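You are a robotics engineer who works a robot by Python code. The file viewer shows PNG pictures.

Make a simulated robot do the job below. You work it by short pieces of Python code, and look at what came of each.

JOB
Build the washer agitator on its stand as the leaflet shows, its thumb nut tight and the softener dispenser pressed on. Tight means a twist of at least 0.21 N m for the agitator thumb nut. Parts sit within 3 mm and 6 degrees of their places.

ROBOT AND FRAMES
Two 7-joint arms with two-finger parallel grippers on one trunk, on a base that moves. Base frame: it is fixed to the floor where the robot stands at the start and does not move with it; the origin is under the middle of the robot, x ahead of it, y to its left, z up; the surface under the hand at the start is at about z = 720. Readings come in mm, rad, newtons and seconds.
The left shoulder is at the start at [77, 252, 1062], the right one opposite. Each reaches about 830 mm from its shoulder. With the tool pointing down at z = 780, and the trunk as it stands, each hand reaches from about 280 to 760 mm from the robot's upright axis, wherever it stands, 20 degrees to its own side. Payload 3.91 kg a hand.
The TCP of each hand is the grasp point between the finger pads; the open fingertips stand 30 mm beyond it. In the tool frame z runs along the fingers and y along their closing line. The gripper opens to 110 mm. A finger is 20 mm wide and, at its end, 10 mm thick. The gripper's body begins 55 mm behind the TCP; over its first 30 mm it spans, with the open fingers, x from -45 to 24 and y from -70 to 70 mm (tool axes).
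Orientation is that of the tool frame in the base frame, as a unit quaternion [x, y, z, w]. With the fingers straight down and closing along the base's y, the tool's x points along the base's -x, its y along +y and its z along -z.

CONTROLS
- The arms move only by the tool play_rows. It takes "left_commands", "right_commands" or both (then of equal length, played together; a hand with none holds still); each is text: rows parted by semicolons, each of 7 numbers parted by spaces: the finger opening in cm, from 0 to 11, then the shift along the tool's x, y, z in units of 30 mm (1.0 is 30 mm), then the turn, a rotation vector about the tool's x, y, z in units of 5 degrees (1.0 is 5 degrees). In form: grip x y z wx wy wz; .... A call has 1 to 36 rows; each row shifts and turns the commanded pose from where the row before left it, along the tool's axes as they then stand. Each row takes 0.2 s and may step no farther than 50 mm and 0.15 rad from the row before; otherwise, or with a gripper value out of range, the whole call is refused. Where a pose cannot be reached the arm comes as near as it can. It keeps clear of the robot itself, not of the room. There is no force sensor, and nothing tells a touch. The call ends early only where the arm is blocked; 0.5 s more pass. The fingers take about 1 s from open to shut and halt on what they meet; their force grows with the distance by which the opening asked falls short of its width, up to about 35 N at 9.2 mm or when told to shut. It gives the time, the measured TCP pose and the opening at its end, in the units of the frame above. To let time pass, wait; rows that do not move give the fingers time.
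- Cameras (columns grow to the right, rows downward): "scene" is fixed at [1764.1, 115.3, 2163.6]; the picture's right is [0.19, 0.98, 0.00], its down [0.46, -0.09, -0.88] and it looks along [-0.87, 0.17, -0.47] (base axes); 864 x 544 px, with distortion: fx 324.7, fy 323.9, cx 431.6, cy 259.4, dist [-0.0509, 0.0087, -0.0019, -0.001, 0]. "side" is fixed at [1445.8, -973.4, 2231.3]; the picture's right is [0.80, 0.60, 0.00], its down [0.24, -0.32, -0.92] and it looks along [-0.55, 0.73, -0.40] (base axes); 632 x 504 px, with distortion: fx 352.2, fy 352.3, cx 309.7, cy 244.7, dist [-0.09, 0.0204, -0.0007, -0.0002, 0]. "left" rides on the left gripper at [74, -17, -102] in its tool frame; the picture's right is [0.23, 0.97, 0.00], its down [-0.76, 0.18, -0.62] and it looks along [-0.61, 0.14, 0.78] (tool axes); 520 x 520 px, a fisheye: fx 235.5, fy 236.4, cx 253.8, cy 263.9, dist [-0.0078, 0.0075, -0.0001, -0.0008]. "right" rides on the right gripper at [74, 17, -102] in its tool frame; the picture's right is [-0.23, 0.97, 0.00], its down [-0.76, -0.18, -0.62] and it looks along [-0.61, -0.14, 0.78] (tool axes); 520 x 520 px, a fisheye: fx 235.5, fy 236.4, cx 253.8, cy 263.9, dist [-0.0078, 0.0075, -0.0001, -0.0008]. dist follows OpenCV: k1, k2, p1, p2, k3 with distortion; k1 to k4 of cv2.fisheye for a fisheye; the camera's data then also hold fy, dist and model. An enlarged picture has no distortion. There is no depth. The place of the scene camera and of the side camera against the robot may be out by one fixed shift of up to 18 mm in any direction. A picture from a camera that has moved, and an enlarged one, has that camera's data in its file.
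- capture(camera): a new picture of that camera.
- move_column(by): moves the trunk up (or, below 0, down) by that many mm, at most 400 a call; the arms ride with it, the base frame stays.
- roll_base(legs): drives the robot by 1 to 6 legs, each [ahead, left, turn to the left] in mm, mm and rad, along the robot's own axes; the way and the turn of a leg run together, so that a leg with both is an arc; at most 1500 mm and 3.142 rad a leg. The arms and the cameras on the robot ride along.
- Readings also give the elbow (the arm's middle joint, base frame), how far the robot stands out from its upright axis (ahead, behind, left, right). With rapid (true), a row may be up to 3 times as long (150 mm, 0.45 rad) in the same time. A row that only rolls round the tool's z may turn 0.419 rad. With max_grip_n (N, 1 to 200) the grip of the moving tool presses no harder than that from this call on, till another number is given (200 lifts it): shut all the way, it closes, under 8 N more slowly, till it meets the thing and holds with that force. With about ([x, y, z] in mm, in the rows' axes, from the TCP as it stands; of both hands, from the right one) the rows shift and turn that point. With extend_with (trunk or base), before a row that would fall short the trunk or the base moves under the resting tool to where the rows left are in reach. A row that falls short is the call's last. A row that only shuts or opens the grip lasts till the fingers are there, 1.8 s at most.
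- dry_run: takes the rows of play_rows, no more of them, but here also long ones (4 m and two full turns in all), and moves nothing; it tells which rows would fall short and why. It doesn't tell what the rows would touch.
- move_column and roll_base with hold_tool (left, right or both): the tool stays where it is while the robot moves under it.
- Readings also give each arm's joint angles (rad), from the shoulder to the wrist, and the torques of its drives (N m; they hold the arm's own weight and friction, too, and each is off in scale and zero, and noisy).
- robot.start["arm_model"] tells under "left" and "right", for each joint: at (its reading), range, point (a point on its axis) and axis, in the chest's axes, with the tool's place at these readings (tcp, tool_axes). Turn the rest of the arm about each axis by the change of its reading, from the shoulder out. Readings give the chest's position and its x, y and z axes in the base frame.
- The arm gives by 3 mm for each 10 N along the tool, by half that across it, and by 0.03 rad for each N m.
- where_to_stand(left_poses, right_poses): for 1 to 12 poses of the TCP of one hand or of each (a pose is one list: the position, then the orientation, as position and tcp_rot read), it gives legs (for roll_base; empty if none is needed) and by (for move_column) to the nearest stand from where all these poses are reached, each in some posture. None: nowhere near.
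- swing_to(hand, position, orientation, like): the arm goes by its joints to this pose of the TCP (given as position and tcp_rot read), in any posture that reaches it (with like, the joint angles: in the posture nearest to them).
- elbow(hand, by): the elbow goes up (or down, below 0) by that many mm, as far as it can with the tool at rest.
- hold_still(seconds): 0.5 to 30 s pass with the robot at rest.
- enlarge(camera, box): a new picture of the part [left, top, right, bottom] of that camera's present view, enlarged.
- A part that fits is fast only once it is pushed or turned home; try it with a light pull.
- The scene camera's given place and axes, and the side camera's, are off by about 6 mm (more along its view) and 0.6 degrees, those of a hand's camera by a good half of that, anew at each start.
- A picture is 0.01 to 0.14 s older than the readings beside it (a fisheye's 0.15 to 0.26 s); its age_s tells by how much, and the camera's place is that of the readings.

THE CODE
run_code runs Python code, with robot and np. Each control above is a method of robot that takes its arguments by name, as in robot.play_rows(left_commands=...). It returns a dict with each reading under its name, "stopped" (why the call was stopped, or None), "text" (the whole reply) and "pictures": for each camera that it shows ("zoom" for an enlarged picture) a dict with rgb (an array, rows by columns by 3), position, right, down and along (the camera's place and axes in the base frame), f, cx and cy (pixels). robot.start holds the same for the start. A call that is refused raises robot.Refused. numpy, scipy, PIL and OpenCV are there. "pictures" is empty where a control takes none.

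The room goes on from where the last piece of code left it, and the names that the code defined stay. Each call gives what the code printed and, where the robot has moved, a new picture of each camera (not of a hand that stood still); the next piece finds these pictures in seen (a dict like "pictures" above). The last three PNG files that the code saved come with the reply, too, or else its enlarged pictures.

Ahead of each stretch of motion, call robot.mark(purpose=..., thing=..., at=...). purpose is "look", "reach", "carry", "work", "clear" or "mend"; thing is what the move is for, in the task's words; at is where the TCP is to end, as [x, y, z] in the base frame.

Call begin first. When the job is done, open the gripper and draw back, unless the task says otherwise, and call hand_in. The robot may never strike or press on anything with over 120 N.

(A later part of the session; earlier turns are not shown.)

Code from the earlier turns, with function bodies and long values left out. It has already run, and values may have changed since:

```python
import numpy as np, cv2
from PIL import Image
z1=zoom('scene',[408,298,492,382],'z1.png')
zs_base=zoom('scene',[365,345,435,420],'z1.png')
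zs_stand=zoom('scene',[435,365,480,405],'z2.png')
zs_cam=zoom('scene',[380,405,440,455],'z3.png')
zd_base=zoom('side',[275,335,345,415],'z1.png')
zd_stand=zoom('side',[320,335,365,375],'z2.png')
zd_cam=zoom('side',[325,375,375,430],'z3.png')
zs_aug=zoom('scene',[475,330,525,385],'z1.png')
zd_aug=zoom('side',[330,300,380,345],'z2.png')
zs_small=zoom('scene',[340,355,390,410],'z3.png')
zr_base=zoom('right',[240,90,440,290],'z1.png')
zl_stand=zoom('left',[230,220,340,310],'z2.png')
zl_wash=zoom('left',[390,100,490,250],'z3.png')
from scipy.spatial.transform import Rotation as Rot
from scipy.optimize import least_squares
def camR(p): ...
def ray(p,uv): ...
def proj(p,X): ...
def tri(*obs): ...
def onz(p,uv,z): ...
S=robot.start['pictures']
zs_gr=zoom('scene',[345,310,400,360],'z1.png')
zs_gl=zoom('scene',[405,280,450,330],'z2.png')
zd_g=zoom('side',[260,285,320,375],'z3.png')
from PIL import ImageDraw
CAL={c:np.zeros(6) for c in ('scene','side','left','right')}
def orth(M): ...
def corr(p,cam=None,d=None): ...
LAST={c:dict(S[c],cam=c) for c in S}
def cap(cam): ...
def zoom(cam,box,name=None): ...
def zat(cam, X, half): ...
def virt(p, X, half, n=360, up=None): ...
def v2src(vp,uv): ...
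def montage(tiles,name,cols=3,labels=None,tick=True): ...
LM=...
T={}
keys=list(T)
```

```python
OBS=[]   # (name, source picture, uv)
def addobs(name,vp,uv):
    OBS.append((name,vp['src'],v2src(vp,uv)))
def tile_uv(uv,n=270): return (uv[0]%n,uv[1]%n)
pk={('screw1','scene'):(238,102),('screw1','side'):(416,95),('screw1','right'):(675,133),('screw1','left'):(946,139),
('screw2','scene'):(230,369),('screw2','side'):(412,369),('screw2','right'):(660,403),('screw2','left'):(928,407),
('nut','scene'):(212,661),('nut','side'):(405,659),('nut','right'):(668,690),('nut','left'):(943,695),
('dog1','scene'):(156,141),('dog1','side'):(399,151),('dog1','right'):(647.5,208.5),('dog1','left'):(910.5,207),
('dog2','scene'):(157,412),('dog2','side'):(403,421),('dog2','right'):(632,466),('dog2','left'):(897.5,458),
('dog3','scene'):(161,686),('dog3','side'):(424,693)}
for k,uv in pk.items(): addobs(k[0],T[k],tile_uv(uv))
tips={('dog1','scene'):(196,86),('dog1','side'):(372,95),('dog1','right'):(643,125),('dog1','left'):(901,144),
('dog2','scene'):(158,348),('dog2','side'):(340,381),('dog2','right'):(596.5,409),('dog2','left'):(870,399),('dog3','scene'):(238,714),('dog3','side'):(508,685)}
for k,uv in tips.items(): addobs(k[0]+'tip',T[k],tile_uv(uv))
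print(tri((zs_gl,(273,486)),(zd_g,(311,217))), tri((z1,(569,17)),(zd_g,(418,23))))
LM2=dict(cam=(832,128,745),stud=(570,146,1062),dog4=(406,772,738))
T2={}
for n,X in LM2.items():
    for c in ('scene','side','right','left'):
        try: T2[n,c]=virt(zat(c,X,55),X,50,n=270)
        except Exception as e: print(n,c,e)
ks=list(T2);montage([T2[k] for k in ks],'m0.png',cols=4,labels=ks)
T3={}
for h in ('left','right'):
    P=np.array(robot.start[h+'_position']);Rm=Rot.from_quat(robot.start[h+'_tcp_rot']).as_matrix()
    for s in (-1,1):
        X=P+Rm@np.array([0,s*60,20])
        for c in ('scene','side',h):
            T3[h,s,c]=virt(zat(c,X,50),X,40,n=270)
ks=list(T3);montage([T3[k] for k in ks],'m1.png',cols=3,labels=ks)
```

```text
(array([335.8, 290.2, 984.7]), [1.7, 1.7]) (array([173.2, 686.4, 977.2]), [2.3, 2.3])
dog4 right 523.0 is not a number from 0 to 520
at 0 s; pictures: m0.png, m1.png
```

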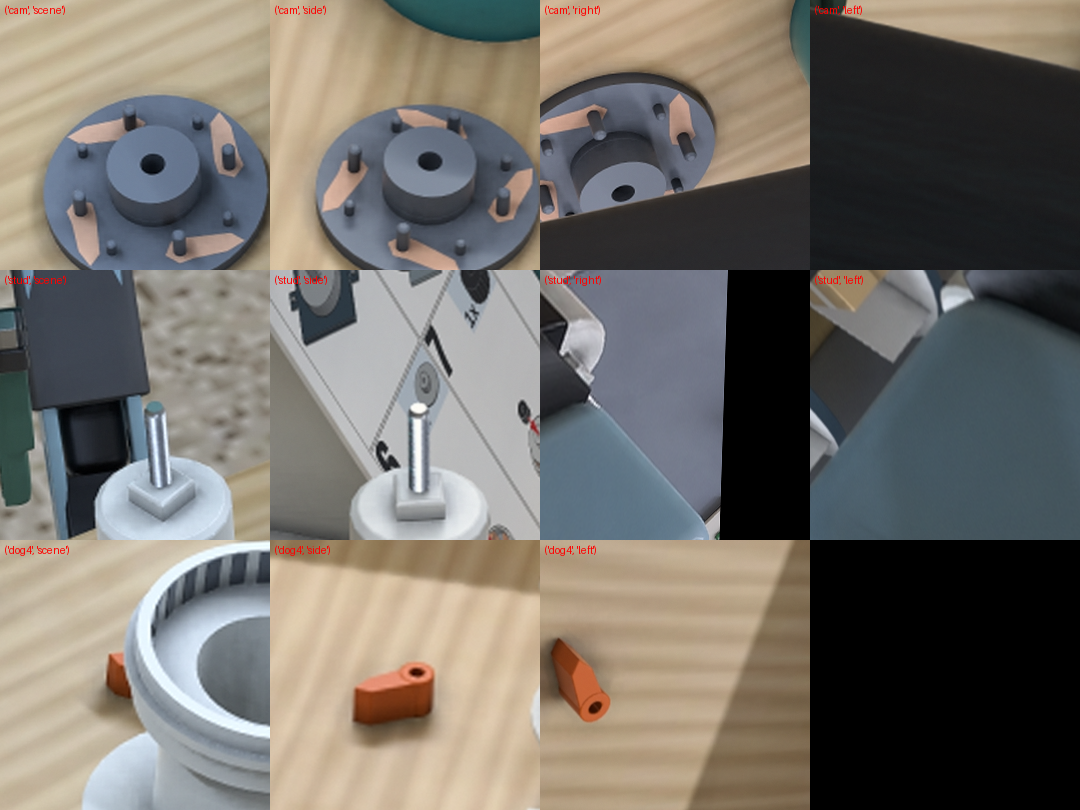

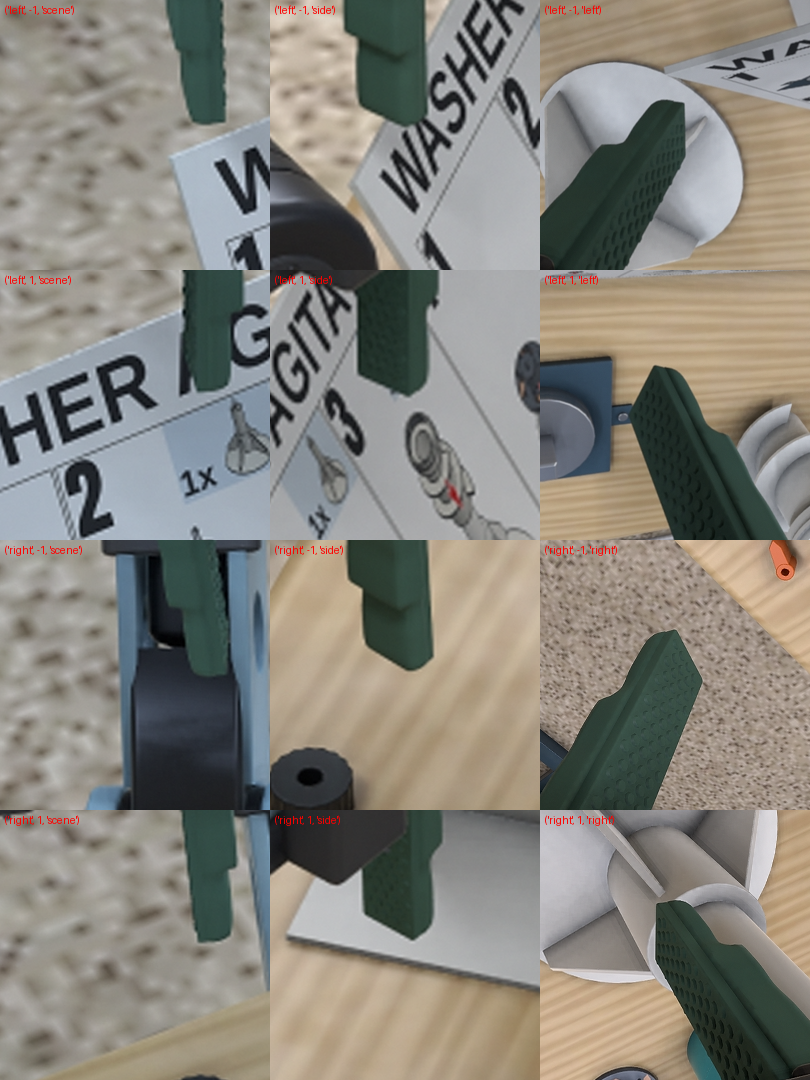

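```python
pk2={('cam','scene'):(152.5,163.5),('cam','side'):(429.5,161),('cam','right'):(623,193),('stud','scene'):(153,408),('stud','side'):(418,409),('dog4','side'):(416.5,672),('dog4','left'):(595,707)}
for k,uv in pk2.items(): addobs(k[0],T2[k],tile_uv(uv))
addobs('dog4tip',T2['dog4','side'],tile_uv((354,689)));addobs('dog4tip',T2['dog4','scene'],tile_uv((107,655)));addobs('dog4tip',T2['dog4','left'],tile_uv((580,655)))
addobs('leafTL',T3['left',-1,'scene'],(168,156));addobs('leafTL',T3['left',-1,'side'],tile_uv((349,185)));addobs('leafTL',T3['left',-1,'left'],tile_uv((664,71)))
FOBS=[]  # (hand pose, tool point signs, src, uv)
def pose_of(r,h): return np.array(r[h+'_position'],float),Rot.from_quat(r[h+'_tcp_rot']).as_matrix()
fp={('left',-1,'left'):[(1,(684.5,103)),(-1,(685,157))],('left',1,'left'):[(1,(655,366)),(-1,(631,414))],
('right',-1,'right'):[(1,(676,630)),(-1,(702,682))],('right',1,'right'):[(1,(656,904)),(-1,(657,958))],
('left',-1,'scene'):[(-1,(224,122))],('left',1,'scene'):[(-1,(196,391))],('right',-1,'scene'):[(-1,(228,675))],('right',1,'scene'):[(-1,(198,941))],
('right',1,'side'):[(-1,(413,940)),(1,(364,912))],('left',1,'side'):[(-1,(409,396)),(1,(359,372))],('right',-1,'side'):[(-1,(433,657))]}
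for k,l in fp.items():
    for sx,uv in l:
        FOBS.append((pose_of(robot.start,k[0]),sx,k[1],55.0,T3[k]['src'],v2src(T3[k],tile_uv(uv))))
CAMS=['scene','side','left','right']
FG=np.array([10.,0,30.])
def perp(p,uv,X):
    o,d=ray(p,uv);v=X-o;a=np.cross(d,p['down']);a/=np.linalg.norm(a);b=np.cross(d,a)
    return np.array([v@a,v@b]),np.linalg.norm(v)
def bundle(verbose=True,extra=None):
    global PT,FG
    names=sorted({o[0] for o in OBS if sum(q[0]==o[0] for q in OBS)>1})
    X0=[tri(*[(corr(p),uv) for n,p,uv in OBS if n==nm])[0] for nm in names]
    x0=np.r_[np.concatenate([CAL[c] for c in CAMS]),FG,np.ravel(X0)]
    def res(x,show=False):
        cal={c:x[6*i:6*i+6] for i,c in enumerate(CAMS)};fg=x[24:27];P=dict(zip(names,x[27:].reshape(-1,3)))
        r=[]
        for n,p,uv in OBS:
            if n not in P: continue
            e,L=perp(corr(p,d=cal[p['cam']]),uv,P[n]);s=0.5 if p['cam'] in('scene','side') else 0.35+L/2000
            r+=list(e/s)
            if show and np.abs(e).max()>0.7: print(n,p['cam'],e)
        for (Pp,Rm),sx,sy,hw,p,uv in FOBS:
            X=Pp+Rm@np.array([sx*fg[0],sy*(hw+fg[1]),fg[2]])
            e,L=perp(corr(p,d=cal[p['cam']]),uv,X);r+=list(e/(0.8 if p['cam'] in('scene','side') else 0.3))
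            if show: print('finger',p['cam'],sx,sy,np.round(e,2).tolist())
        for c in CAMS:
            fx=c in('scene','side')
            r+=list(cal[c][:3]/np.radians(0.6 if fx else 0.35));r+=list(cal[c][3:]/(14 if fx else 3.5))
        r+=[(fg[0]-10)/1,fg[1]/0.5,(fg[2]-30)/0.5]
        # all dog tops on one level
        zs=[P[n][2] for n in names if n.startswith('dog')]
        r+=[(z-np.mean(zs))/0.2 for z in zs]
        if 'screw2' in P: r+=[(P['screw1'][2]-P['screw2'][2])/0.1]
        if extra: r+=extra(P,cal)
        return np.array(r)
    s=least_squares(res,x0,loss='soft_l1',x_scale=np.r_[np.tile([.001]*3+[1]*3,4),np.ones(len(x0)-24)])
    for i,c in enumerate(CAMS): CAL[c]=s.x[6*i:6*i+6]
    FG=s.x[24:27];PT=dict(zip(names,s.x[27:].reshape(-1,3)))
    if verbose:
        res(s.x,True)
        for c in CAMS: print(c,np.round(np.degrees(CAL[c][:3]),2).tolist(),CAL[c][3:])
        print('FG',FG,'cost',s.cost)
        for n in names: print(n,PT[n])
bundle()
```

```text
dog1tip right [ 0.4 -0.9]
dog1tip left [-2.2  1.1]
dog2tip scene [ 1.  -0.4]
dog2tip right [-1.7  3.3]
dog2tip left [-0.5  1.1]
dog4tip left [ 0.3 -1.3]
finger left 1 -1 [0.06, -0.35]
finger left -1 -1 [-0.17, 0.02]
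finger left 1 1 [-0.18, 0.26]
finger left -1 1 [0.13, -0.07]
finger right 1 -1 [0.1, -0.26]
finger right -1 -1 [-0.08, 0.3]
finger right 1 1 [-0.25, 0.14]
finger right -1 1 [0.25, -0.17]
finger scene -1 -1 [-0.23, -0.11]
finger scene -1 1 [-0.23, -0.34]
finger scene -1 -1 [0.57, 0.37]
finger scene -1 1 [-0.07, -0.25]
finger side -1 1 [0.11, 0.25]
finger side 1 1 [-0.03, -0.26]
finger side -1 1 [0.4, 0.07]
finger side 1 1 [0.43, -0.59]
finger side -1 -1 [0.07, 0.31]
scene [-0.04, -0.17, 0.43] [-12.8  16.   -4.1]
side [-0.13, 0.18, 0.19] [-0.9 10.8 -2.9]
left [0.09, 0.34, 0.4] [ 2.8 -2.5  0.8]
right [0.24, 0.18, 0.15] [-0.2 -0.6  4.8]
FG [ 9.4  0.8 29.9] cost 31.216254630829873
cam [857.6 108.1 741.5]
dog1 [ 432.2 -122.   735.5]
dog1tip [ 410.6 -111.3  735.5]
dog2 [607.9 -72.3 735.4]
dog2tip [584.2 -73.4 735.7]
dog3 [306.6 753.4 735.5]
dog3tip [324.3 771.  735.5]
dog4 [427.5 756.3 735.6]
dog4tip [413.5 735.  735.4]
leafTL [359.8 262.7 984.1]
nut [373.5  60.6 733.5]
screw1 [631.8 387.9 725.9]
screw2 [571.5 540.2 725.9]
stud [ 592.2  129.8 1061.8]
at 0 s; pictures: none, as the robot has not moved
```

```python
OBS=[o for o in OBS if not(o[0].endswith('tip') and o[1]['cam'] in('left','right'))]
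bundle()
def rect(p,c,half,z,n=500,ang=0.,grid=None):
    # top view on plane z: picture up = direction ang (0:+x), picture right = -y
    pc=corr(p);u,v=np.meshgrid(np.arange(n),np.arange(n));s=2*half/n
    ex=np.array([np.cos(ang),np.sin(ang)]);ey=np.array([-np.sin(ang),np.cos(ang)])
    XY=np.array(c[:2])+np.outer(-(v.ravel()-n/2)*s,ex)+np.outer(-(u.ravel()-n/2)*s,ey)
    uv=proj(pc,np.c_[XY,np.full(n*n,z)]).astype(np.float32)
    im=cv2.remap(p['rgb'],uv[:,0].reshape(n,n),uv[:,1].reshape(n,n),cv2.INTER_CUBIC)
    def topx(P):
        P=np.atleast_2d(P)[:,:2]-np.array(c[:2]);return np.c_[n/2-P@ey/s,n/2-P@ex/s]
    def toxy(q): return np.array(c[:2])-(q[1]-n/2)*s*ex-(q[0]-n/2)*s*ey
    if grid:
        I=Image.fromarray(im);D=ImageDraw.Draw(I)
        for gx in np.arange(np.ceil((c[0]-half*1.5)/grid)*grid,c[0]+half*1.5,grid):
            for gy in np.arange(np.ceil((c[1]-half*1.5)/grid)*grid,c[1]+half*1.5,grid):
                q=topx([gx,gy])[0];D.line([q[0]-3,q[1],q[0]+3,q[1]],fill=(255,0,0));D.line([q[0],q[1]-3,q[0],q[1]+3],fill=(255,0,0))
                if grid>=50: D.text((q[0]+2,q[1]+2),f'{gx:.0f},{gy:.0f}',fill=(200,0,0))
        im=np.array(I)
    return dict(rgb=im,topx=topx,toxy=toxy)
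zt=zoom('scene',[325,305,555,485]);zt2=zoom('side',[235,290,395,460])
Image.fromarray(rect(zt,(500,350),600,720,n=1000,grid=100)['rgb']).save('m0.png')
Image.fromarray(rect(LAST['left'],(500,350),600,720,n=1000,grid=100)['rgb']).save('m1.png')
```

```text
finger left 1 -1 [0.04, -0.25]
finger left -1 -1 [-0.17, 0.11]
finger left 1 1 [-0.16, 0.2]
finger left -1 1 [0.19, -0.15]
finger right 1 -1 [0.09, -0.23]
finger right -1 -1 [-0.11, 0.33]
finger right 1 1 [-0.25, 0.14]
finger right -1 1 [0.25, -0.18]
finger scene -1 -1 [-0.08, 0.01]
finger scene -1 1 [-0.25, -0.16]
finger scene -1 -1 [0.68, 0.31]
finger scene -1 1 [-0.11, -0.27]
finger side -1 1 [0.06, 0.22]
finger side 1 1 [-0.04, -0.25]
finger side -1 1 [0.35, 0.18]
finger side 1 1 [0.41, -0.44]
finger side -1 -1 [0.1, 0.18]
scene [-0.12, -0.2, 0.45] [-11.6  13.6  -3.7]
side [-0.21, 0.19, 0.14] [-1.7  8.1 -3.2]
left [0.06, 0.31, 0.3] [ 2.9 -2.5  0.5]
right [0.12, 0.16, 0.14] [-0.1 -0.9  4.5]
FG [ 9.4  0.9 29.9] cost 10.628809624961212
cam [858.2 108.  742. ]
dog1 [ 432.6 -122.4  735.3]
dog1tip [ 410.8 -111.6  735.3]
dog2 [608.3 -72.6 735.3]
dog2tip [583.7 -72.6 735.3]
dog3 [307.2 753.1 735.3]
dog3tip [324.8 770.7 735.3]
dog4 [427.6 756.3 735.3]
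dog4tip [414.3 734.6 735.3]
leafTL [360.  262.6 984.1]
nut [374.   60.3 733.6]
screw1 [632.2 387.9 725.8]
screw2 [571.9 540.1 725.8]
stud [ 592.1  130.  1061.9]
at 0 s; pictures: m0.png, m1.png
```

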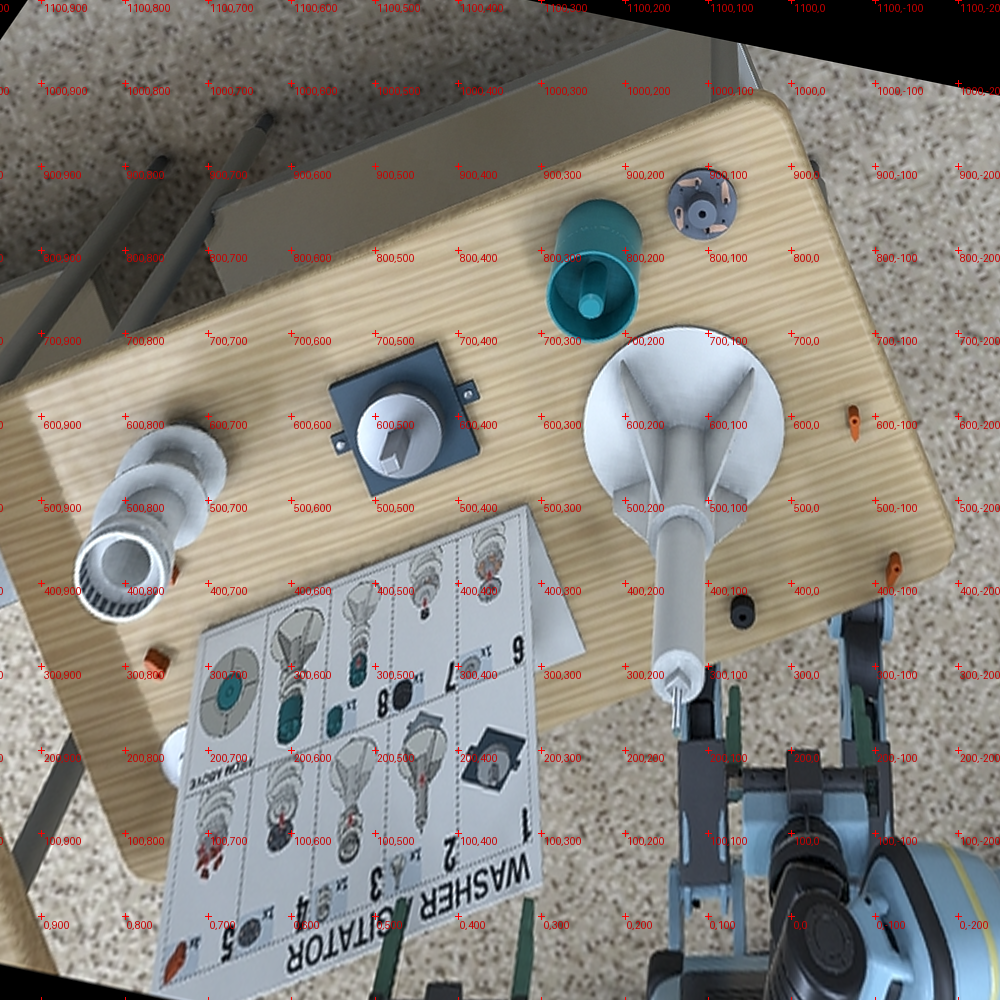

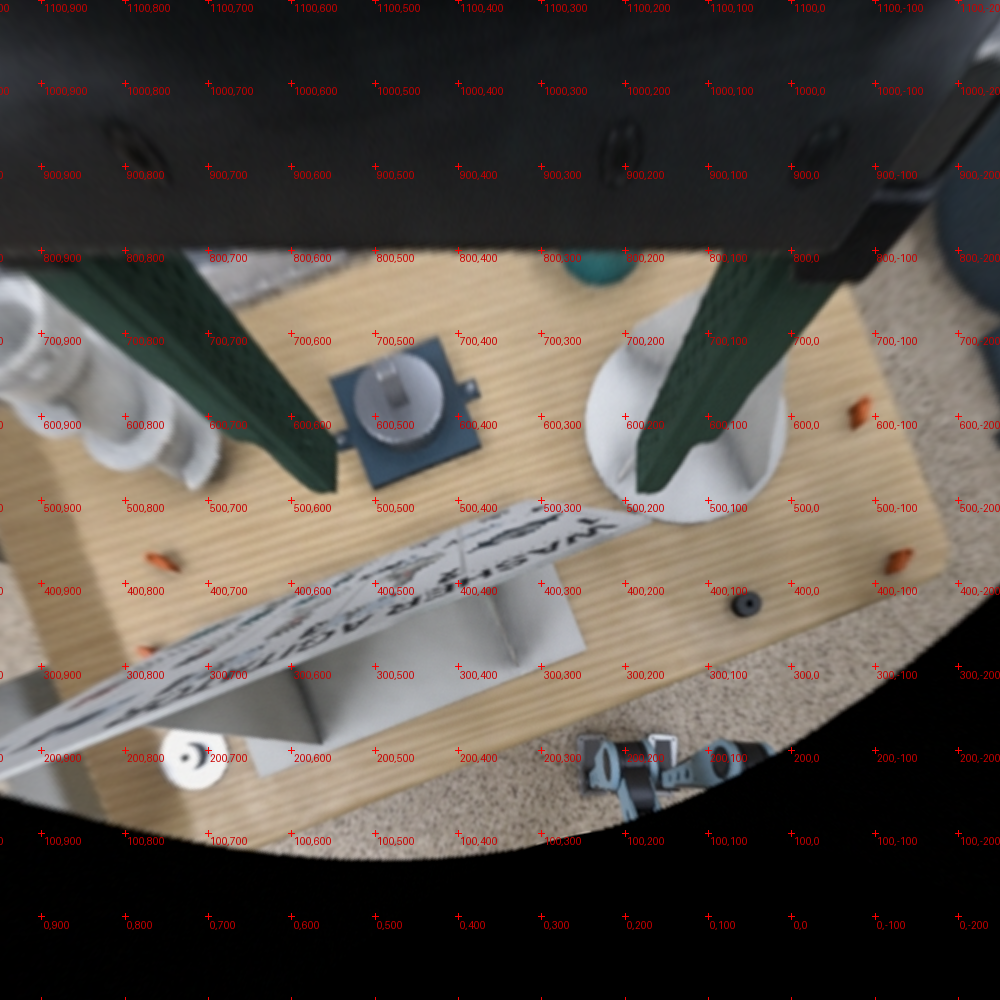

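```python
za=zoom('side',[150,250,330,480],'z1.png')
zb=zoom('scene',[295,240,470,400],'z2.png')
zc=zoom('left',[90,0,260,90],'z3.png')
print(robot.start['text'])
```

```text
clock: 0.0
left_position: [368.2, 333.7, 1039.3]
left_tcp_rot: [-0.001, 1.0, 0.0, 0.0]
left_gripper_width: 110.0
left_joint angles: [0.332, 2.037, 0.602, 2.199, 2.133, -1.56, 0.822]
left_joint torques: [8.53, 9.76, 5.8, -3.4, -0.06, -0.03, 0.03]
left_elbow: [136.4, 541.6, 1215.4]
right_position: [525.9, 14.7, 996.0]
right_tcp_rot: [0.0, 1.0, -0.001, 0.0]
right_gripper_width: 110.0
right_joint angles: [2.135, 0.073, -1.18, 1.356, -1.658, 1.953, -1.876]
right_joint torques: [19.42, 1.32, 7.02, 0.01, 0.08, -0.05, -0.05]
right_elbow: [411.9, -245.9, 1075.5]
trunk travel left (down, up): [-325.0, 189.0]
robot x, y, heading: [-2.9, -1.0, -0.002]
stands out: [572.0, 311.0, 621.0, 321.0]
chest position: [59.9, 0.5, 1073.4]
chest axes: [[0.8457, 0.0, -0.5337], [0.0, 1.0, 0.0], [0.5337, 0.0, 0.8457]]
at 0 s; pictures: z1.png, z2.png, z3.png
```

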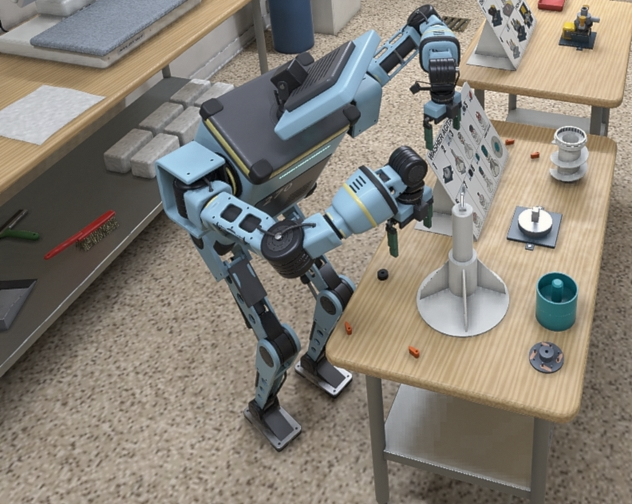

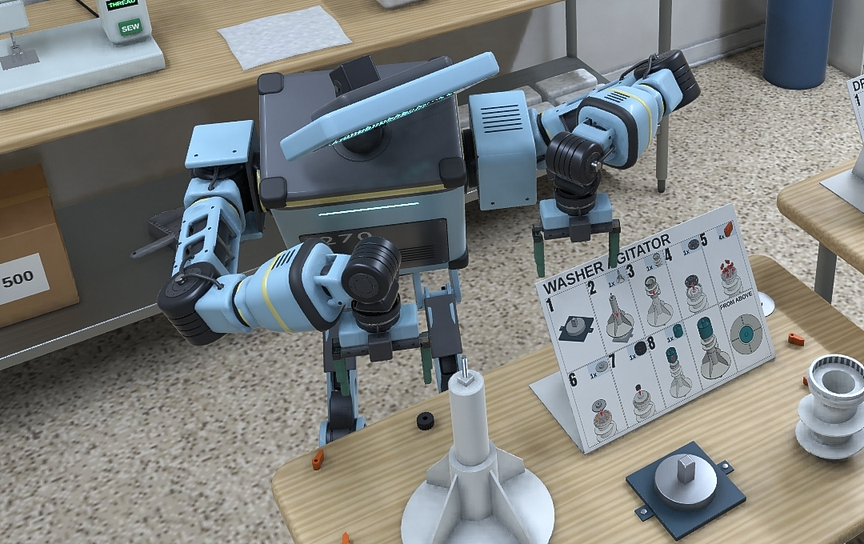

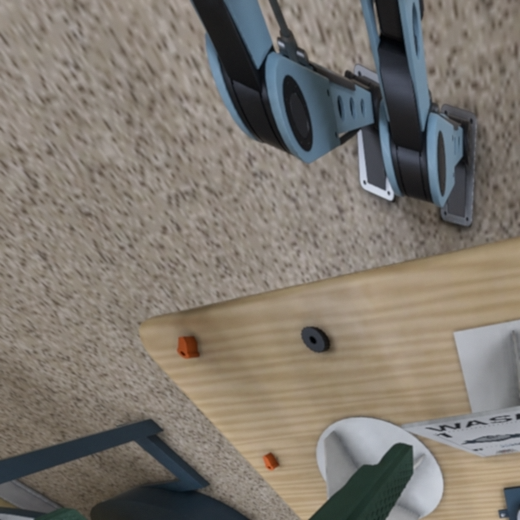

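```python
cza,czb,czc=corr(za),corr(zb),corr(zc)
print('right toe',onz(cza,(299,434),5),onz(cza,(280,448),5),onz(czc,(393,200),5))
print('left toe',onz(cza,(352,377),5),onz(cza,(333,394),5),onz(czc,(470,225),5),onz(czc,(442,220),5))
print('right knee side centre',tri((cza,(270,356)),(czb,(321,432))))
def ony(p,uv,y):
    o,d=ray(p,uv);return o+d*(y-o[1])/d[1]
print('knee',ony(cza,(270,356),-160),ony(czc,(297,113),-80),ony(czc,(280,150),-120))
print('chest corner R',tri((cza,(253,180)),(czb,(275,203))),'L',tri((cza,(356,115)),(czb,(452,184))))
print('head',tri((cza,(283,140)),(czb,(287,158))),tri((cza,(377,45)),(czb,(497,68))))
print('table leg foot',onz(cza,(385,504),0))
print('shelf corner',tri((cza,(388,441)),(corr(zt),(187,440))))
AM=robot.start['arm_model']
def fk(h,q,full=False):
    m=AM[h];R=np.eye(3);t=np.zeros(3);pts=[];axs=[]
    for i in range(7):
        p=np.array(m['point'][i]);a=np.array(m['axis'][i]);a=a/np.linalg.norm(a)
        pts.append(R@p+t);axs.append(R@a)
        Ri=Rot.from_rotvec(a*(q[i]-m['at'][i])).as_matrix()
        t=R@(p-Ri@p)+t;R=R@Ri
    P=R@np.array(m['tcp'])+t;Rt=R@orth(np.array(m['tool_axes']).T)
    return (P,Rt,np.array(pts),np.array(axs)) if full else (P,Rt)
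def chest_of(r): return np.array(r['chest position'],float),orth(np.array(r['chest axes'],float).T)
cp,cR=chest_of(robot.start)
for h in('left','right'):
    P,Rt,pts,_=fk(h,robot.start[h+'_joint angles'],True)
    print(h,cp+cR@P,(cR@Rt).round(2).tolist());print(pts@cR.T+cp)
def down(yaw):  # tool down; yaw 0: closing along y, camera towards -x
    return Rot.from_euler('z',yaw,degrees=True).as_matrix()@np.diag([-1.,1,-1])
def Q(Rm): return Rot.from_matrix(Rm).as_quat().tolist()
def PO(P,Rm): return [float(x) for x in P]+Q(Rm)
for nm,kw in dict(
 standR=dict(right_poses=[PO((602,464,1090),down(21)),PO((602,464,1200),down(21))]),
 standL=dict(left_poses=[PO((602,464,1090),down(21)),PO((602,464,1200),down(21))]),
 both=dict(left_poses=[PO((602,464,1090),down(21)),PO((602,464,1200),down(21))],right_poses=[PO((602,464,1090),down(21)),PO((602,464,1200),down(21))]),
 cam=dict(right_poses=[PO((858,108,760),down(21))])).items():
    r=robot.where_to_stand(**kw);print(nm,r['text'])
```

```text
right toe [ 97.7 -80.7   5. ] [  85.3 -146.4    5. ] [ 95.6 -76.1   5. ]
left toe [ 86.7 163.3   5. ] [81.7 80.1  5. ] [ 91.6 154.9   5. ] [101.4  69.1   5. ]
right knee side centre (array([ 126.4, -158.6,  469.2]), [13.1, 13.1])
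knee [ 132.  -160.   455.8] [109.3 -80.  421.6] [ 155.3 -120.   421.4]
chest corner R (array([ 169.4, -154.1, 1078.8]), [2.4, 2.4]) L (array([ 225.6,  147.1, 1120.6]), [8.6, 8.6])
head (array([ 249.2, -111.9, 1210.9]), [1.5, 1.5]) (array([ 229.8,  231.7, 1316.6]), [9.1, 9.1])
table leg foot [456.8 -69.9   0. ]
shelf corner (array([ 570.2, -111.1,  338.7]), [59.4, 59.4])
left [ 366.7  334.8 1040. ] [[-1.0, -0.0, -0.0], [-0.0, 1.0, 0.0], [0.0, 0.0, -1.0]]
[[  76.8  182.5 1062.7]
 [  76.8  252.5 1062.7]
 [  87.1  341.7 1106.4]
 [ 138.6  542.1 1217.4]
 [ 224.3  487.5 1232.4]
 [ 366.9  334.8 1229.9]
 [ 366.8  334.8 1175. ]]
right [525.   15.8 996.6] [[-1.0, -0.0, 0.0], [-0.0, 1.0, -0.0], [-0.0, -0.0, -1.0]]
[[  76.8 -181.5 1062.7]
 [  76.8 -251.5 1062.7]
 [ 176.4 -258.8 1062.8]
 [ 410.8 -248.1 1074.5]
 [ 466.8 -169.1 1108.8]
 [ 524.9   15.9 1186.6]
 [ 524.9   15.9 1131.6]]
standR legs: [[150.0, 300.0, 0.0], [0.0, 0.0, 0.524]]
by: 100.0
standL legs: [[150.0, 75.0, 0.0]]
by: 0.0
both legs: None
by: None
cam legs: [[150.0, 0.0, 0.0], [0.0, 0.0, 1.047]]
by: 0.0
at 0 s; pictures: scene, side
```

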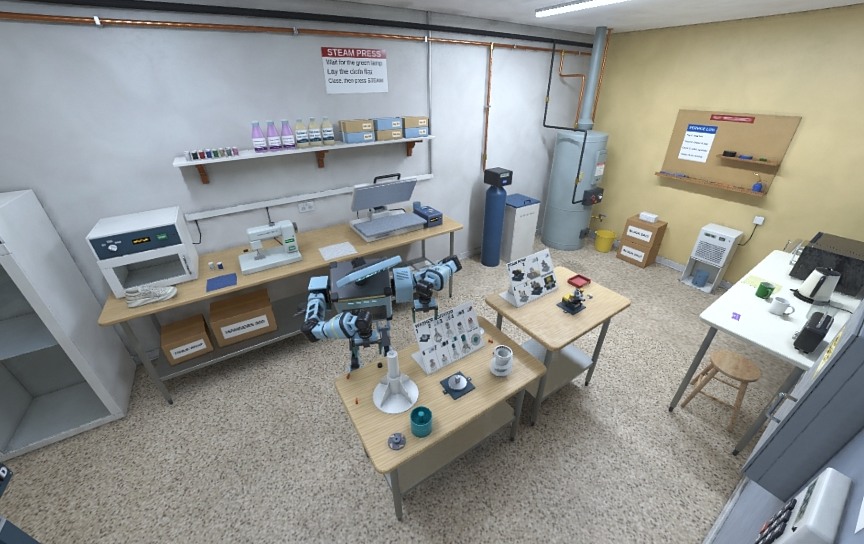

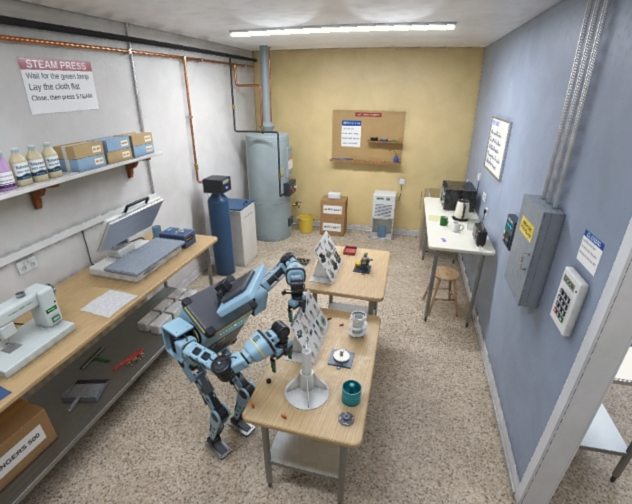

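```python
from scipy.ndimage import map_coordinates, gaussian_filter
def circ(c,r,n=72,a0=0,a1=360,Rm=None):
    t=np.radians(np.linspace(a0,a1,n,endpoint=(a1-a0)<360))
    P=np.c_[r*np.cos(t),r*np.sin(t),0*t]
    if Rm is not None: P=P@Rm.T
    return P+np.array(c,float)
def seg(a,b,n=12,trim=0.1):
    t=np.linspace(trim,1-trim,n)[:,None];return np.array(a)*(1-t)+np.array(b)*t
def over(vp,curves,col=(255,0,0),dots=True):
    im=(vp['rgb']).copy()
    for C in curves:
        uv=proj(vp,C) if 'topx' not in vp else vp['topx'](C)
        for q in uv:
            if np.all(np.abs(q)<1e4): cv2.circle(im,(int(round(q[0]*16)),int(round(q[1]*16))),10,col,-1,cv2.LINE_AA,4)
    return im
def side_view(p,c,halfw,z0,z1,s=0.5,grid=10):
    # rectify on the vertical plane through c that faces the camera
    pc=corr(p);d=np.array(c[:2])-pc['position'][:2];d/=np.linalg.norm(d);a=np.array([d[1],-d[0]])
    W=int(2*halfw/s);H=int((z1-z0)/s);u,v=np.meshgrid(np.arange(W),np.arange(H))
    P=np.c_[np.array(c[:2])+np.outer((u.ravel()-W/2)*s,a),z1-v.ravel()*s]
    uv=proj(pc,P).astype(np.float32)
    im=cv2.remap(p['rgb'],uv[:,0].reshape(H,W),uv[:,1].reshape(H,W),cv2.INTER_CUBIC)
    I=Image.fromarray(im);D=ImageDraw.Draw(I)
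    for z in np.arange(np.ceil(z0/grid)*grid,z1,grid):
        y=(z1-z)/s;D.line([0,y,6,y],fill=(255,0,0));D.text((8,y-5),f'{z:.0f}',fill=(255,0,0));D.line([W/2-2,y,W/2+2,y],fill=(255,0,0))
    return np.array(I)
def edges(p,C,search,sig=1.0,pol=0):
    # C: (N,3) ordered curve; returns found uv, normals, strengths
    uv=proj(p,C);t=np.gradient(uv,axis=0);t/=np.linalg.norm(t,axis=1)[:,None]+1e-9;nrm=np.c_[t[:,1],-t[:,0]]
    if 'sm' not in p['raw']: p['raw']['sm']=gaussian_filter(p['rgb'].astype(float),(sig,sig,0))
    im=p['raw']['sm'];L=np.linalg.norm(C-p['position'],axis=1).mean();spx=max(search*p['f']/L,2.0)
    ss=np.linspace(-spx,spx,int(8*spx)+1)
    prof=0
    for k in(-1.5,0,1.5):
        G=uv[:,None,:]+ss[None,:,None]*nrm[:,None,:]+k*t[:,None,:]
        prof=prof+np.stack([map_coordinates(im[...,ch],[G[...,1],G[...,0]],order=1,mode='nearest') for ch in range(3)],-1)/3
    g=np.gradient(prof,ss,axis=1);m=np.linalg.norm(g,axis=2)
    if pol: m=m*(np.sign(g.sum(2))==pol)
    m=gaussian_filter(m,(0,2));i=np.argmax(m,1);st=m[np.arange(len(C)),i]
    H,W=im.shape[:2];ok=(i>0)&(i<len(ss)-1)&(uv[:,0]>3)&(uv[:,0]<W-4)&(uv[:,1]>3)&(uv[:,1]<H-4)
    return uv+ss[i][:,None]*nrm,nrm,st*ok,p['f']/L
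def fit(model,x0,pics,searches=(4,2,1.2),prior=None,minst=3,verbose=True):
    # model(x,k) -> list of curves for picture k
    x=np.array(x0,float);pcs=[corr(p) for p in pics]
    for s in searches:
        E=[[edges(pc,C,s) for C in model(x,k)] for k,pc in enumerate(pcs)]
        def res(x,split=False):
            r=[]
            for k,pc in enumerate(pcs):
                rk=[]
                for C,(uv,n,st,sc) in zip(model(x,k),E[k]):
                    rk.append((np.sum((proj(pc,C)-uv)*n,1)/sc)[st>minst])
                r.append(np.concatenate(rk) if rk else np.zeros(0))
            if split: return r
            if prior is not None: r.append(np.array(prior(x)))
            return np.concatenate(r)
        x=least_squares(res,x,loss='cauchy',f_scale=max(0.15,s/6)).x
    if verbose: print('fit',np.round(x,2).tolist(),[(len(r),round(float(np.median(np.abs(r))),2) if len(r) else None) for r in res(x,True)])
    return x
B=np.array([592.,130.])
bs=zat('scene',(592,130,880),200);bd=zat('side',(592,130,880),200)
montage([side_view(p,B,140,600,1080,s=0.5) for p in (bs,bd)],'m0.png',cols=2)
bst=zat('scene',(592,130,1030),55);bdt=zat('side',(592,130,1030),55)
montage([side_view(p,B,45,970,1075,s=0.17,grid=5) for p in (bst,bdt)],'m1.png',cols=2)
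ST=np.array([602.05,464.0])
ss_=zat('scene',(602,464,750),100);sd_=zat('side',(602,464,750),100);sl_=zat('left',(602,464,750),100);sr_=zat('right',(602,464,750),80)
montage([side_view(p,ST,60,700,810,s=0.22,grid=5) for p in (ss_,sd_,sl_,sr_)],'m2.png',cols=2)
```

```text
at 0 s; pictures: m0.png, m1.png, m2.png
```

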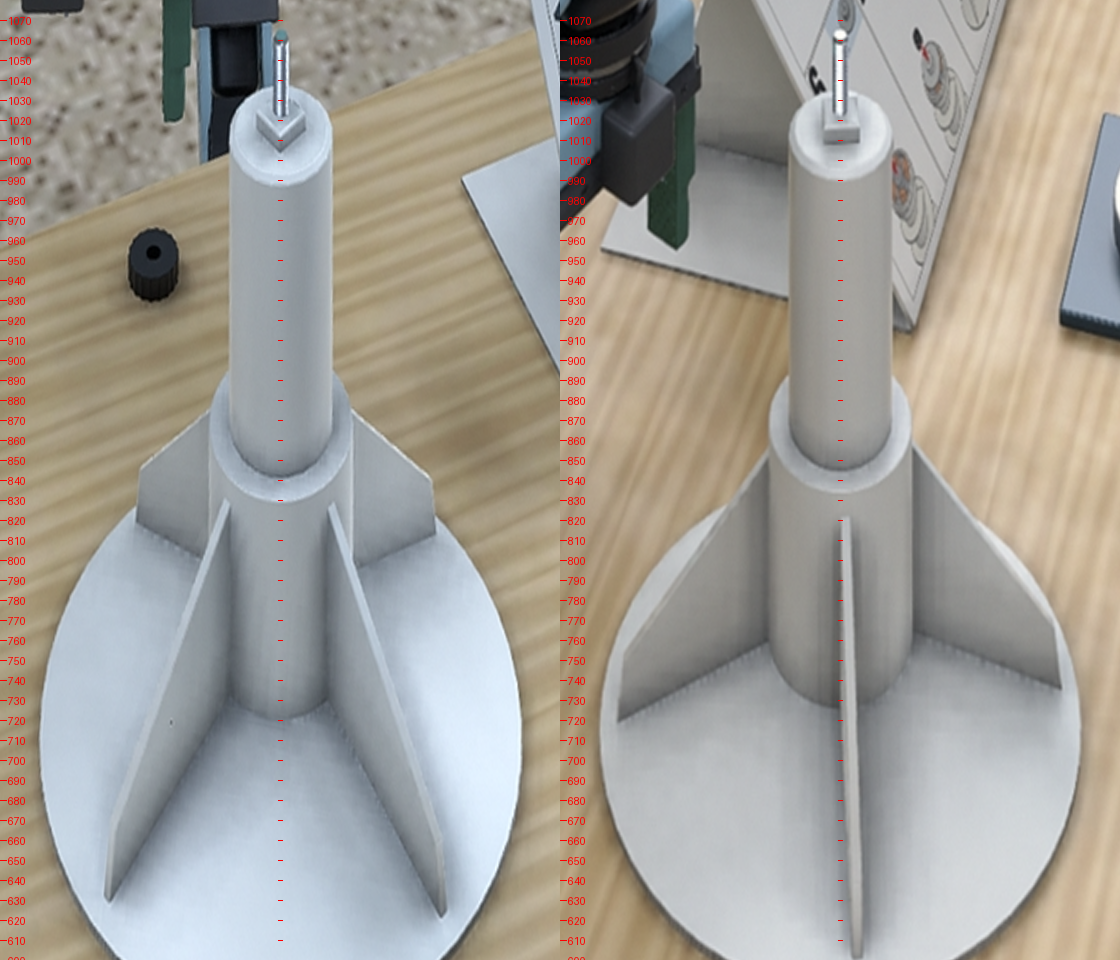

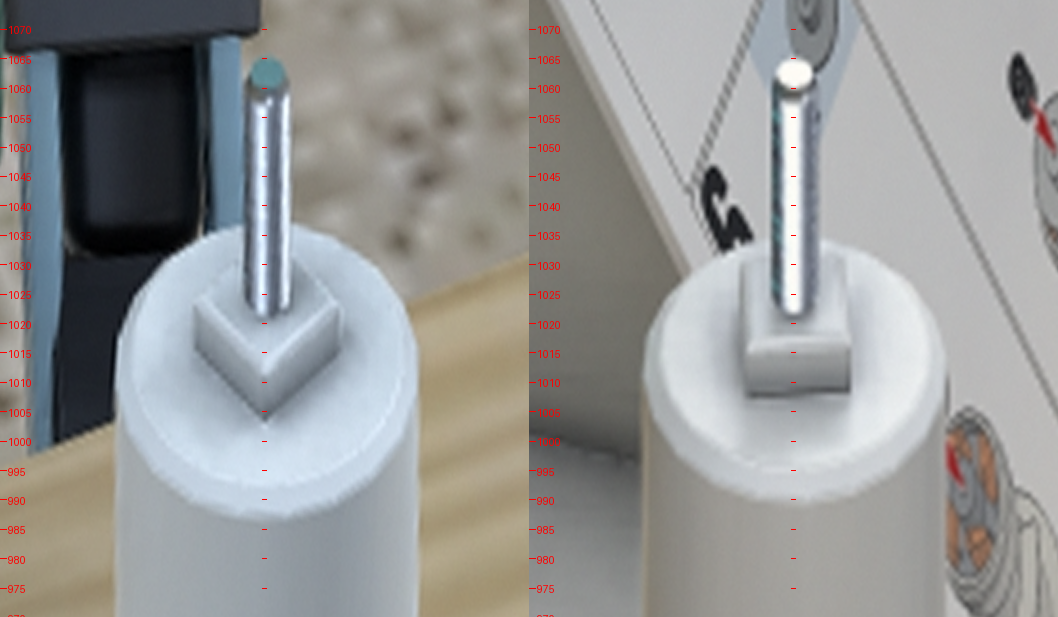

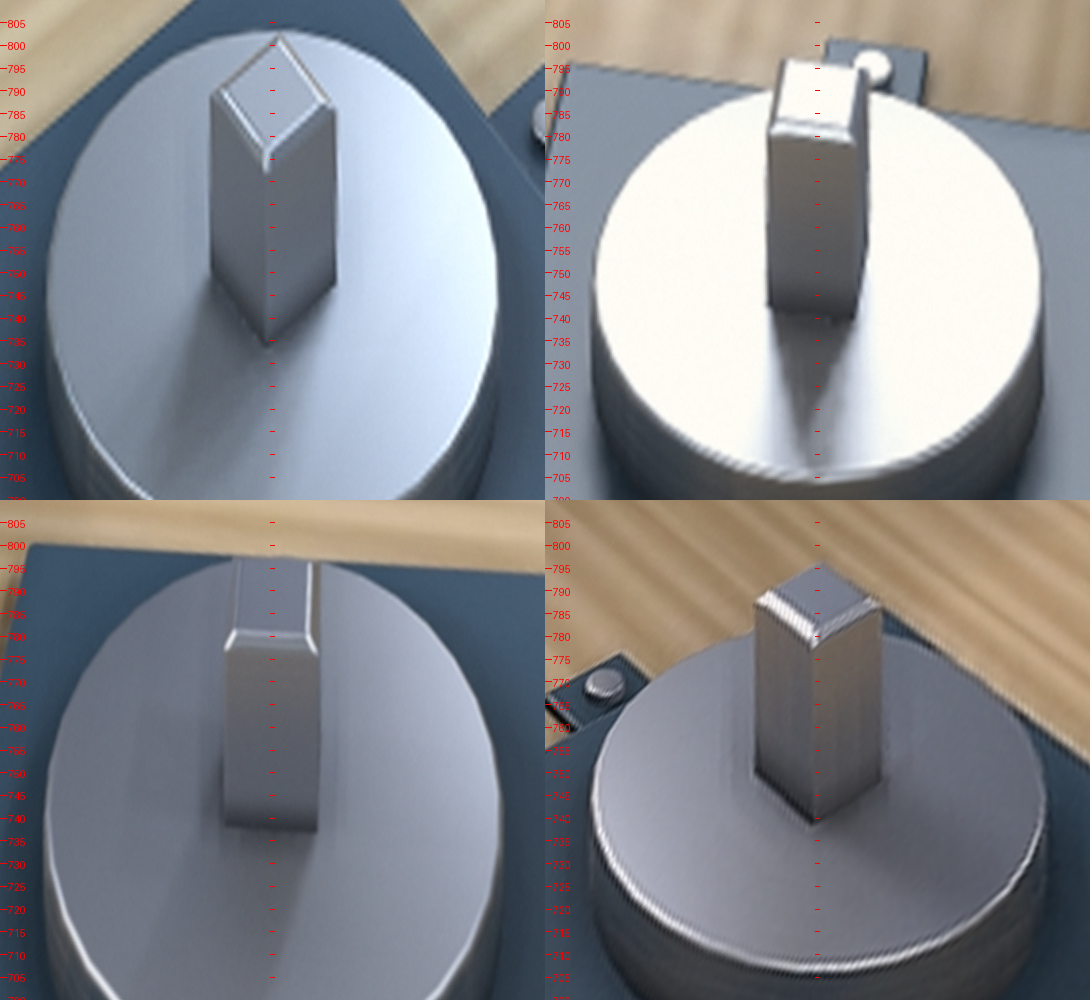

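```python
def uvec(a): return np.array([np.cos(np.radians(a)),np.sin(np.radians(a)),0])
ZZ=np.array([0,0,1.])
# stand: boss circle + plate top edges
def m_stand(x,k):
    c=np.array([x[0],x[1],0]);cs=[]
    for i in range(4):
        a=uvec(x[2]+90*i);b=uvec(x[2]+90*i+90)
        for s0,s1 in((-1,-.3),(.3,1)):
            cs.append(seg(c+x[3]*(a+s0*b)+x[4]*ZZ,c+x[3]*(a+s1*b)+x[4]*ZZ,8))
    cs.append(circ(c+x[5]*ZZ,x[6]))
    return cs
xs=fit(m_stand,[602,464,21.6,70,729.5,749.5,50],[ss_,sd_,sl_,sr_])
montage([over(corr(p),m_stand(xs,0))[:520] for p in (ss_,sl_)],'m0.png',cols=2)
def m_base(x,k):
    c=np.array([x[0],x[1],0]);return [circ(c+x[2]*ZZ,x[3],120)]
br=zat('right',(592,130,740),150);bl=zat('left',(592,130,740),150)
xb=fit(m_base,[592,130,722,120],[bs,bd,br,bl])
montage([rect(p,xb[:2],130,728,n=540)['rgb'] for p in (bs,bd,br,bl)],'m1.png',cols=2)
A0=tri((corr(zs_aug),(461,209)),(corr(zd_aug),(354,166)));print(A0)
as_=zat('scene',(560,735,810),110);ad_=zat('side',(560,735,810),110)
montage([side_view(p,A0[0],75,680,930,s=0.28,grid=10) for p in (as_,ad_)],'m2.png',cols=2)
```

```text
fit [601.93, 463.91, 21.65, 69.53, 728.52, 748.59, 49.45] [(134, 0.14), (81, 0.36), (134, 0.15), (123, 0.5)]
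fit [591.62, 130.11, 724.52, 119.76] [(98, 0.21), (101, 0.25), (103, 0.22), (87, 0.21)]
Traceback (most recent call last):
  File "code16", line 20, in <module>
    A0=tri((corr(zs_aug),(461,209)),(corr(zd_aug),(354,166)));print(A0)
            ~~~~^^^^^^^^
  File "code9", line 7, in corr
    cam=cam or p['cam']
               ~^^^^^^^
KeyError: 'cam'
at 0 s; pictures: m0.png, m1.png
```

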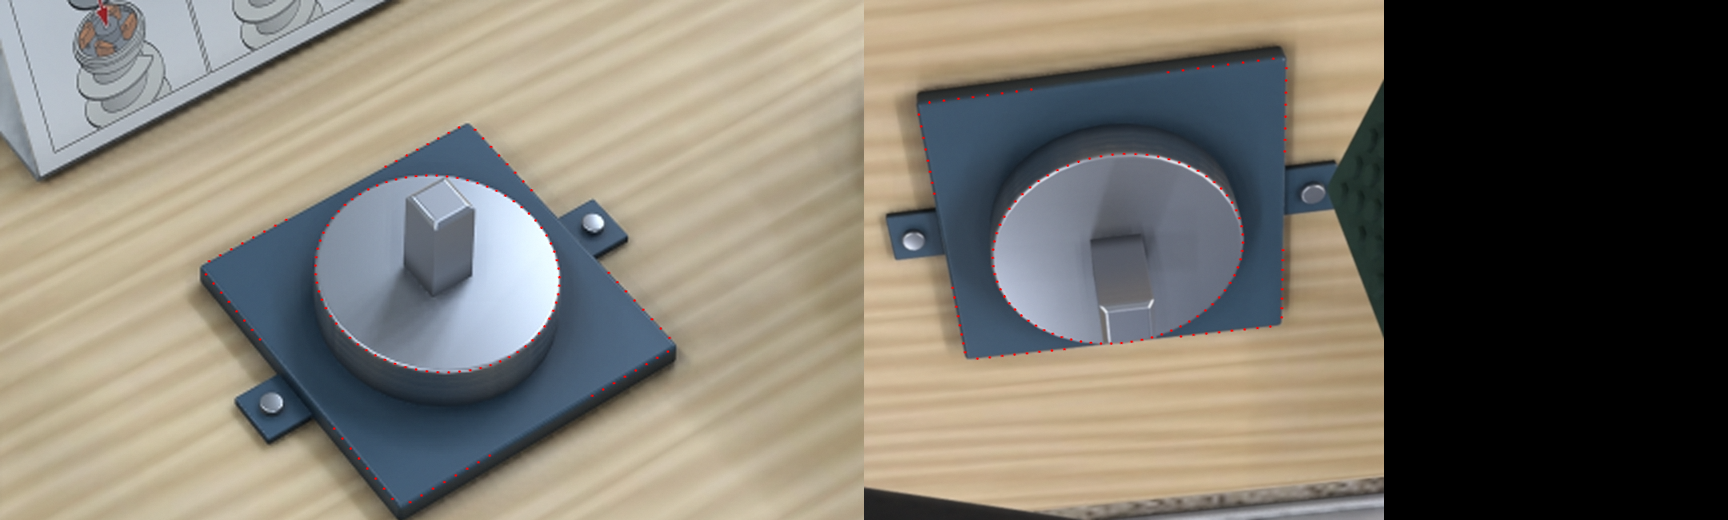

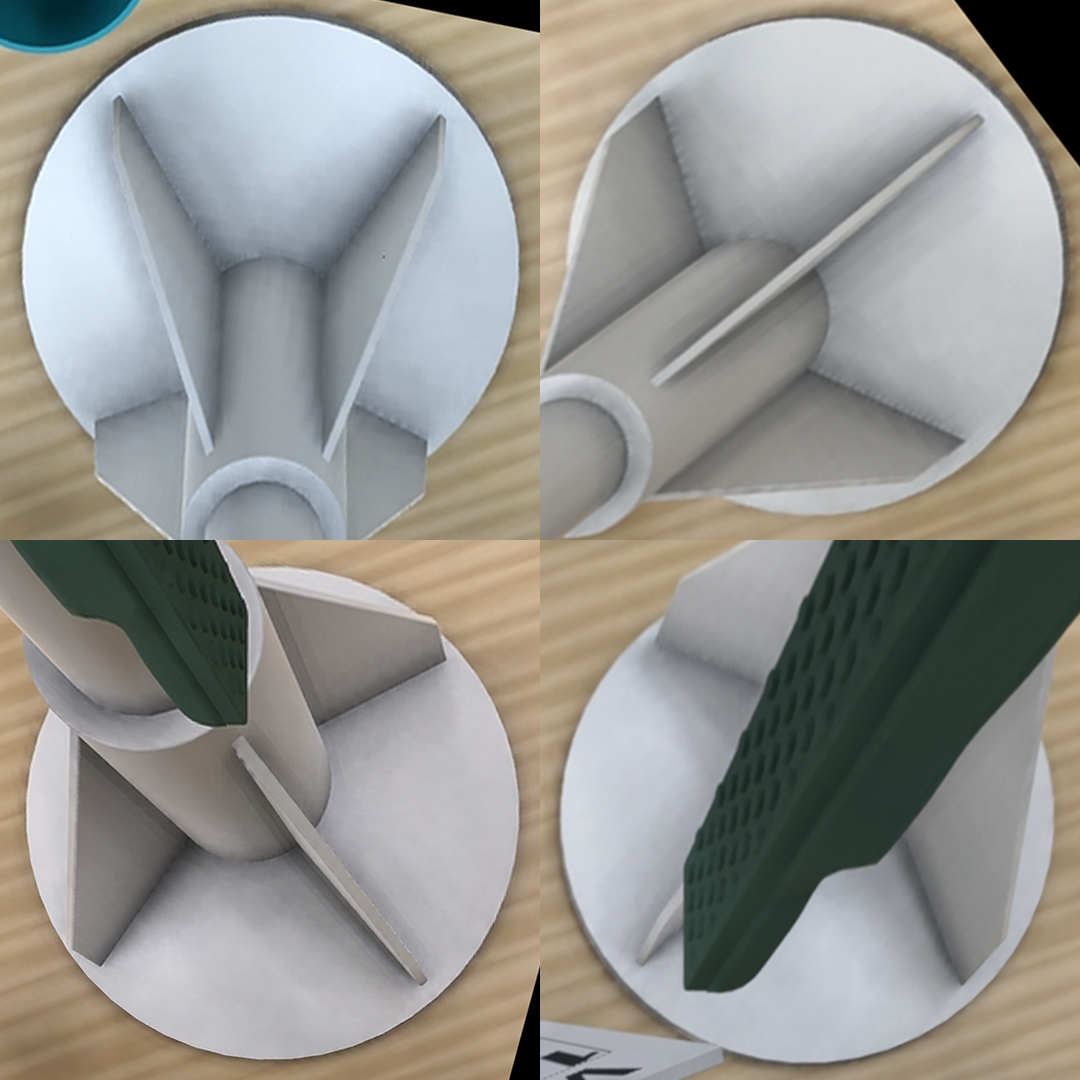

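```python
A0=tri((corr(zs_aug,'scene'),(461,209)),(corr(zd_aug,'side'),(354,166)));print(A0)
as_=zat('scene',(560,735,810),110);ad_=zat('side',(560,735,810),110)
montage([side_view(p,A0[0],75,680,930,s=0.28,grid=10) for p in (as_,ad_)],'m0.png',cols=2)
cs_=zat('scene',(858,108,730),55);cd_=zat('side',(858,108,730),55);cr_=zat('right',(858,108,730),55)
montage([rect(p,(858,108),45,725,n=520)['rgb'] for p in (cs_,cd_,cr_)]+[side_view(cs_,(858,108),45,680,770,s=90/520,grid=5)],'m1.png',cols=2)
D0=tri((corr(zs_cam,'scene'),(548,86)),(corr(zd_cam,'side'),(328,84)));print(D0)
ds_=zat('scene',(810,230,775),95);dd_=zat('side',(810,230,775),95)
montage([side_view(p,D0[0],65,650,900,s=0.28,grid=10) for p in (ds_,dd_)],'m2.png',cols=2)
```

```text
(array([559.8, 728.9, 879.3]), [0.4, 0.4])
(array([809.4, 231.6, 829. ]), [0.2, 0.2])
at 0 s; pictures: m0.png, m1.png, m2.png
```

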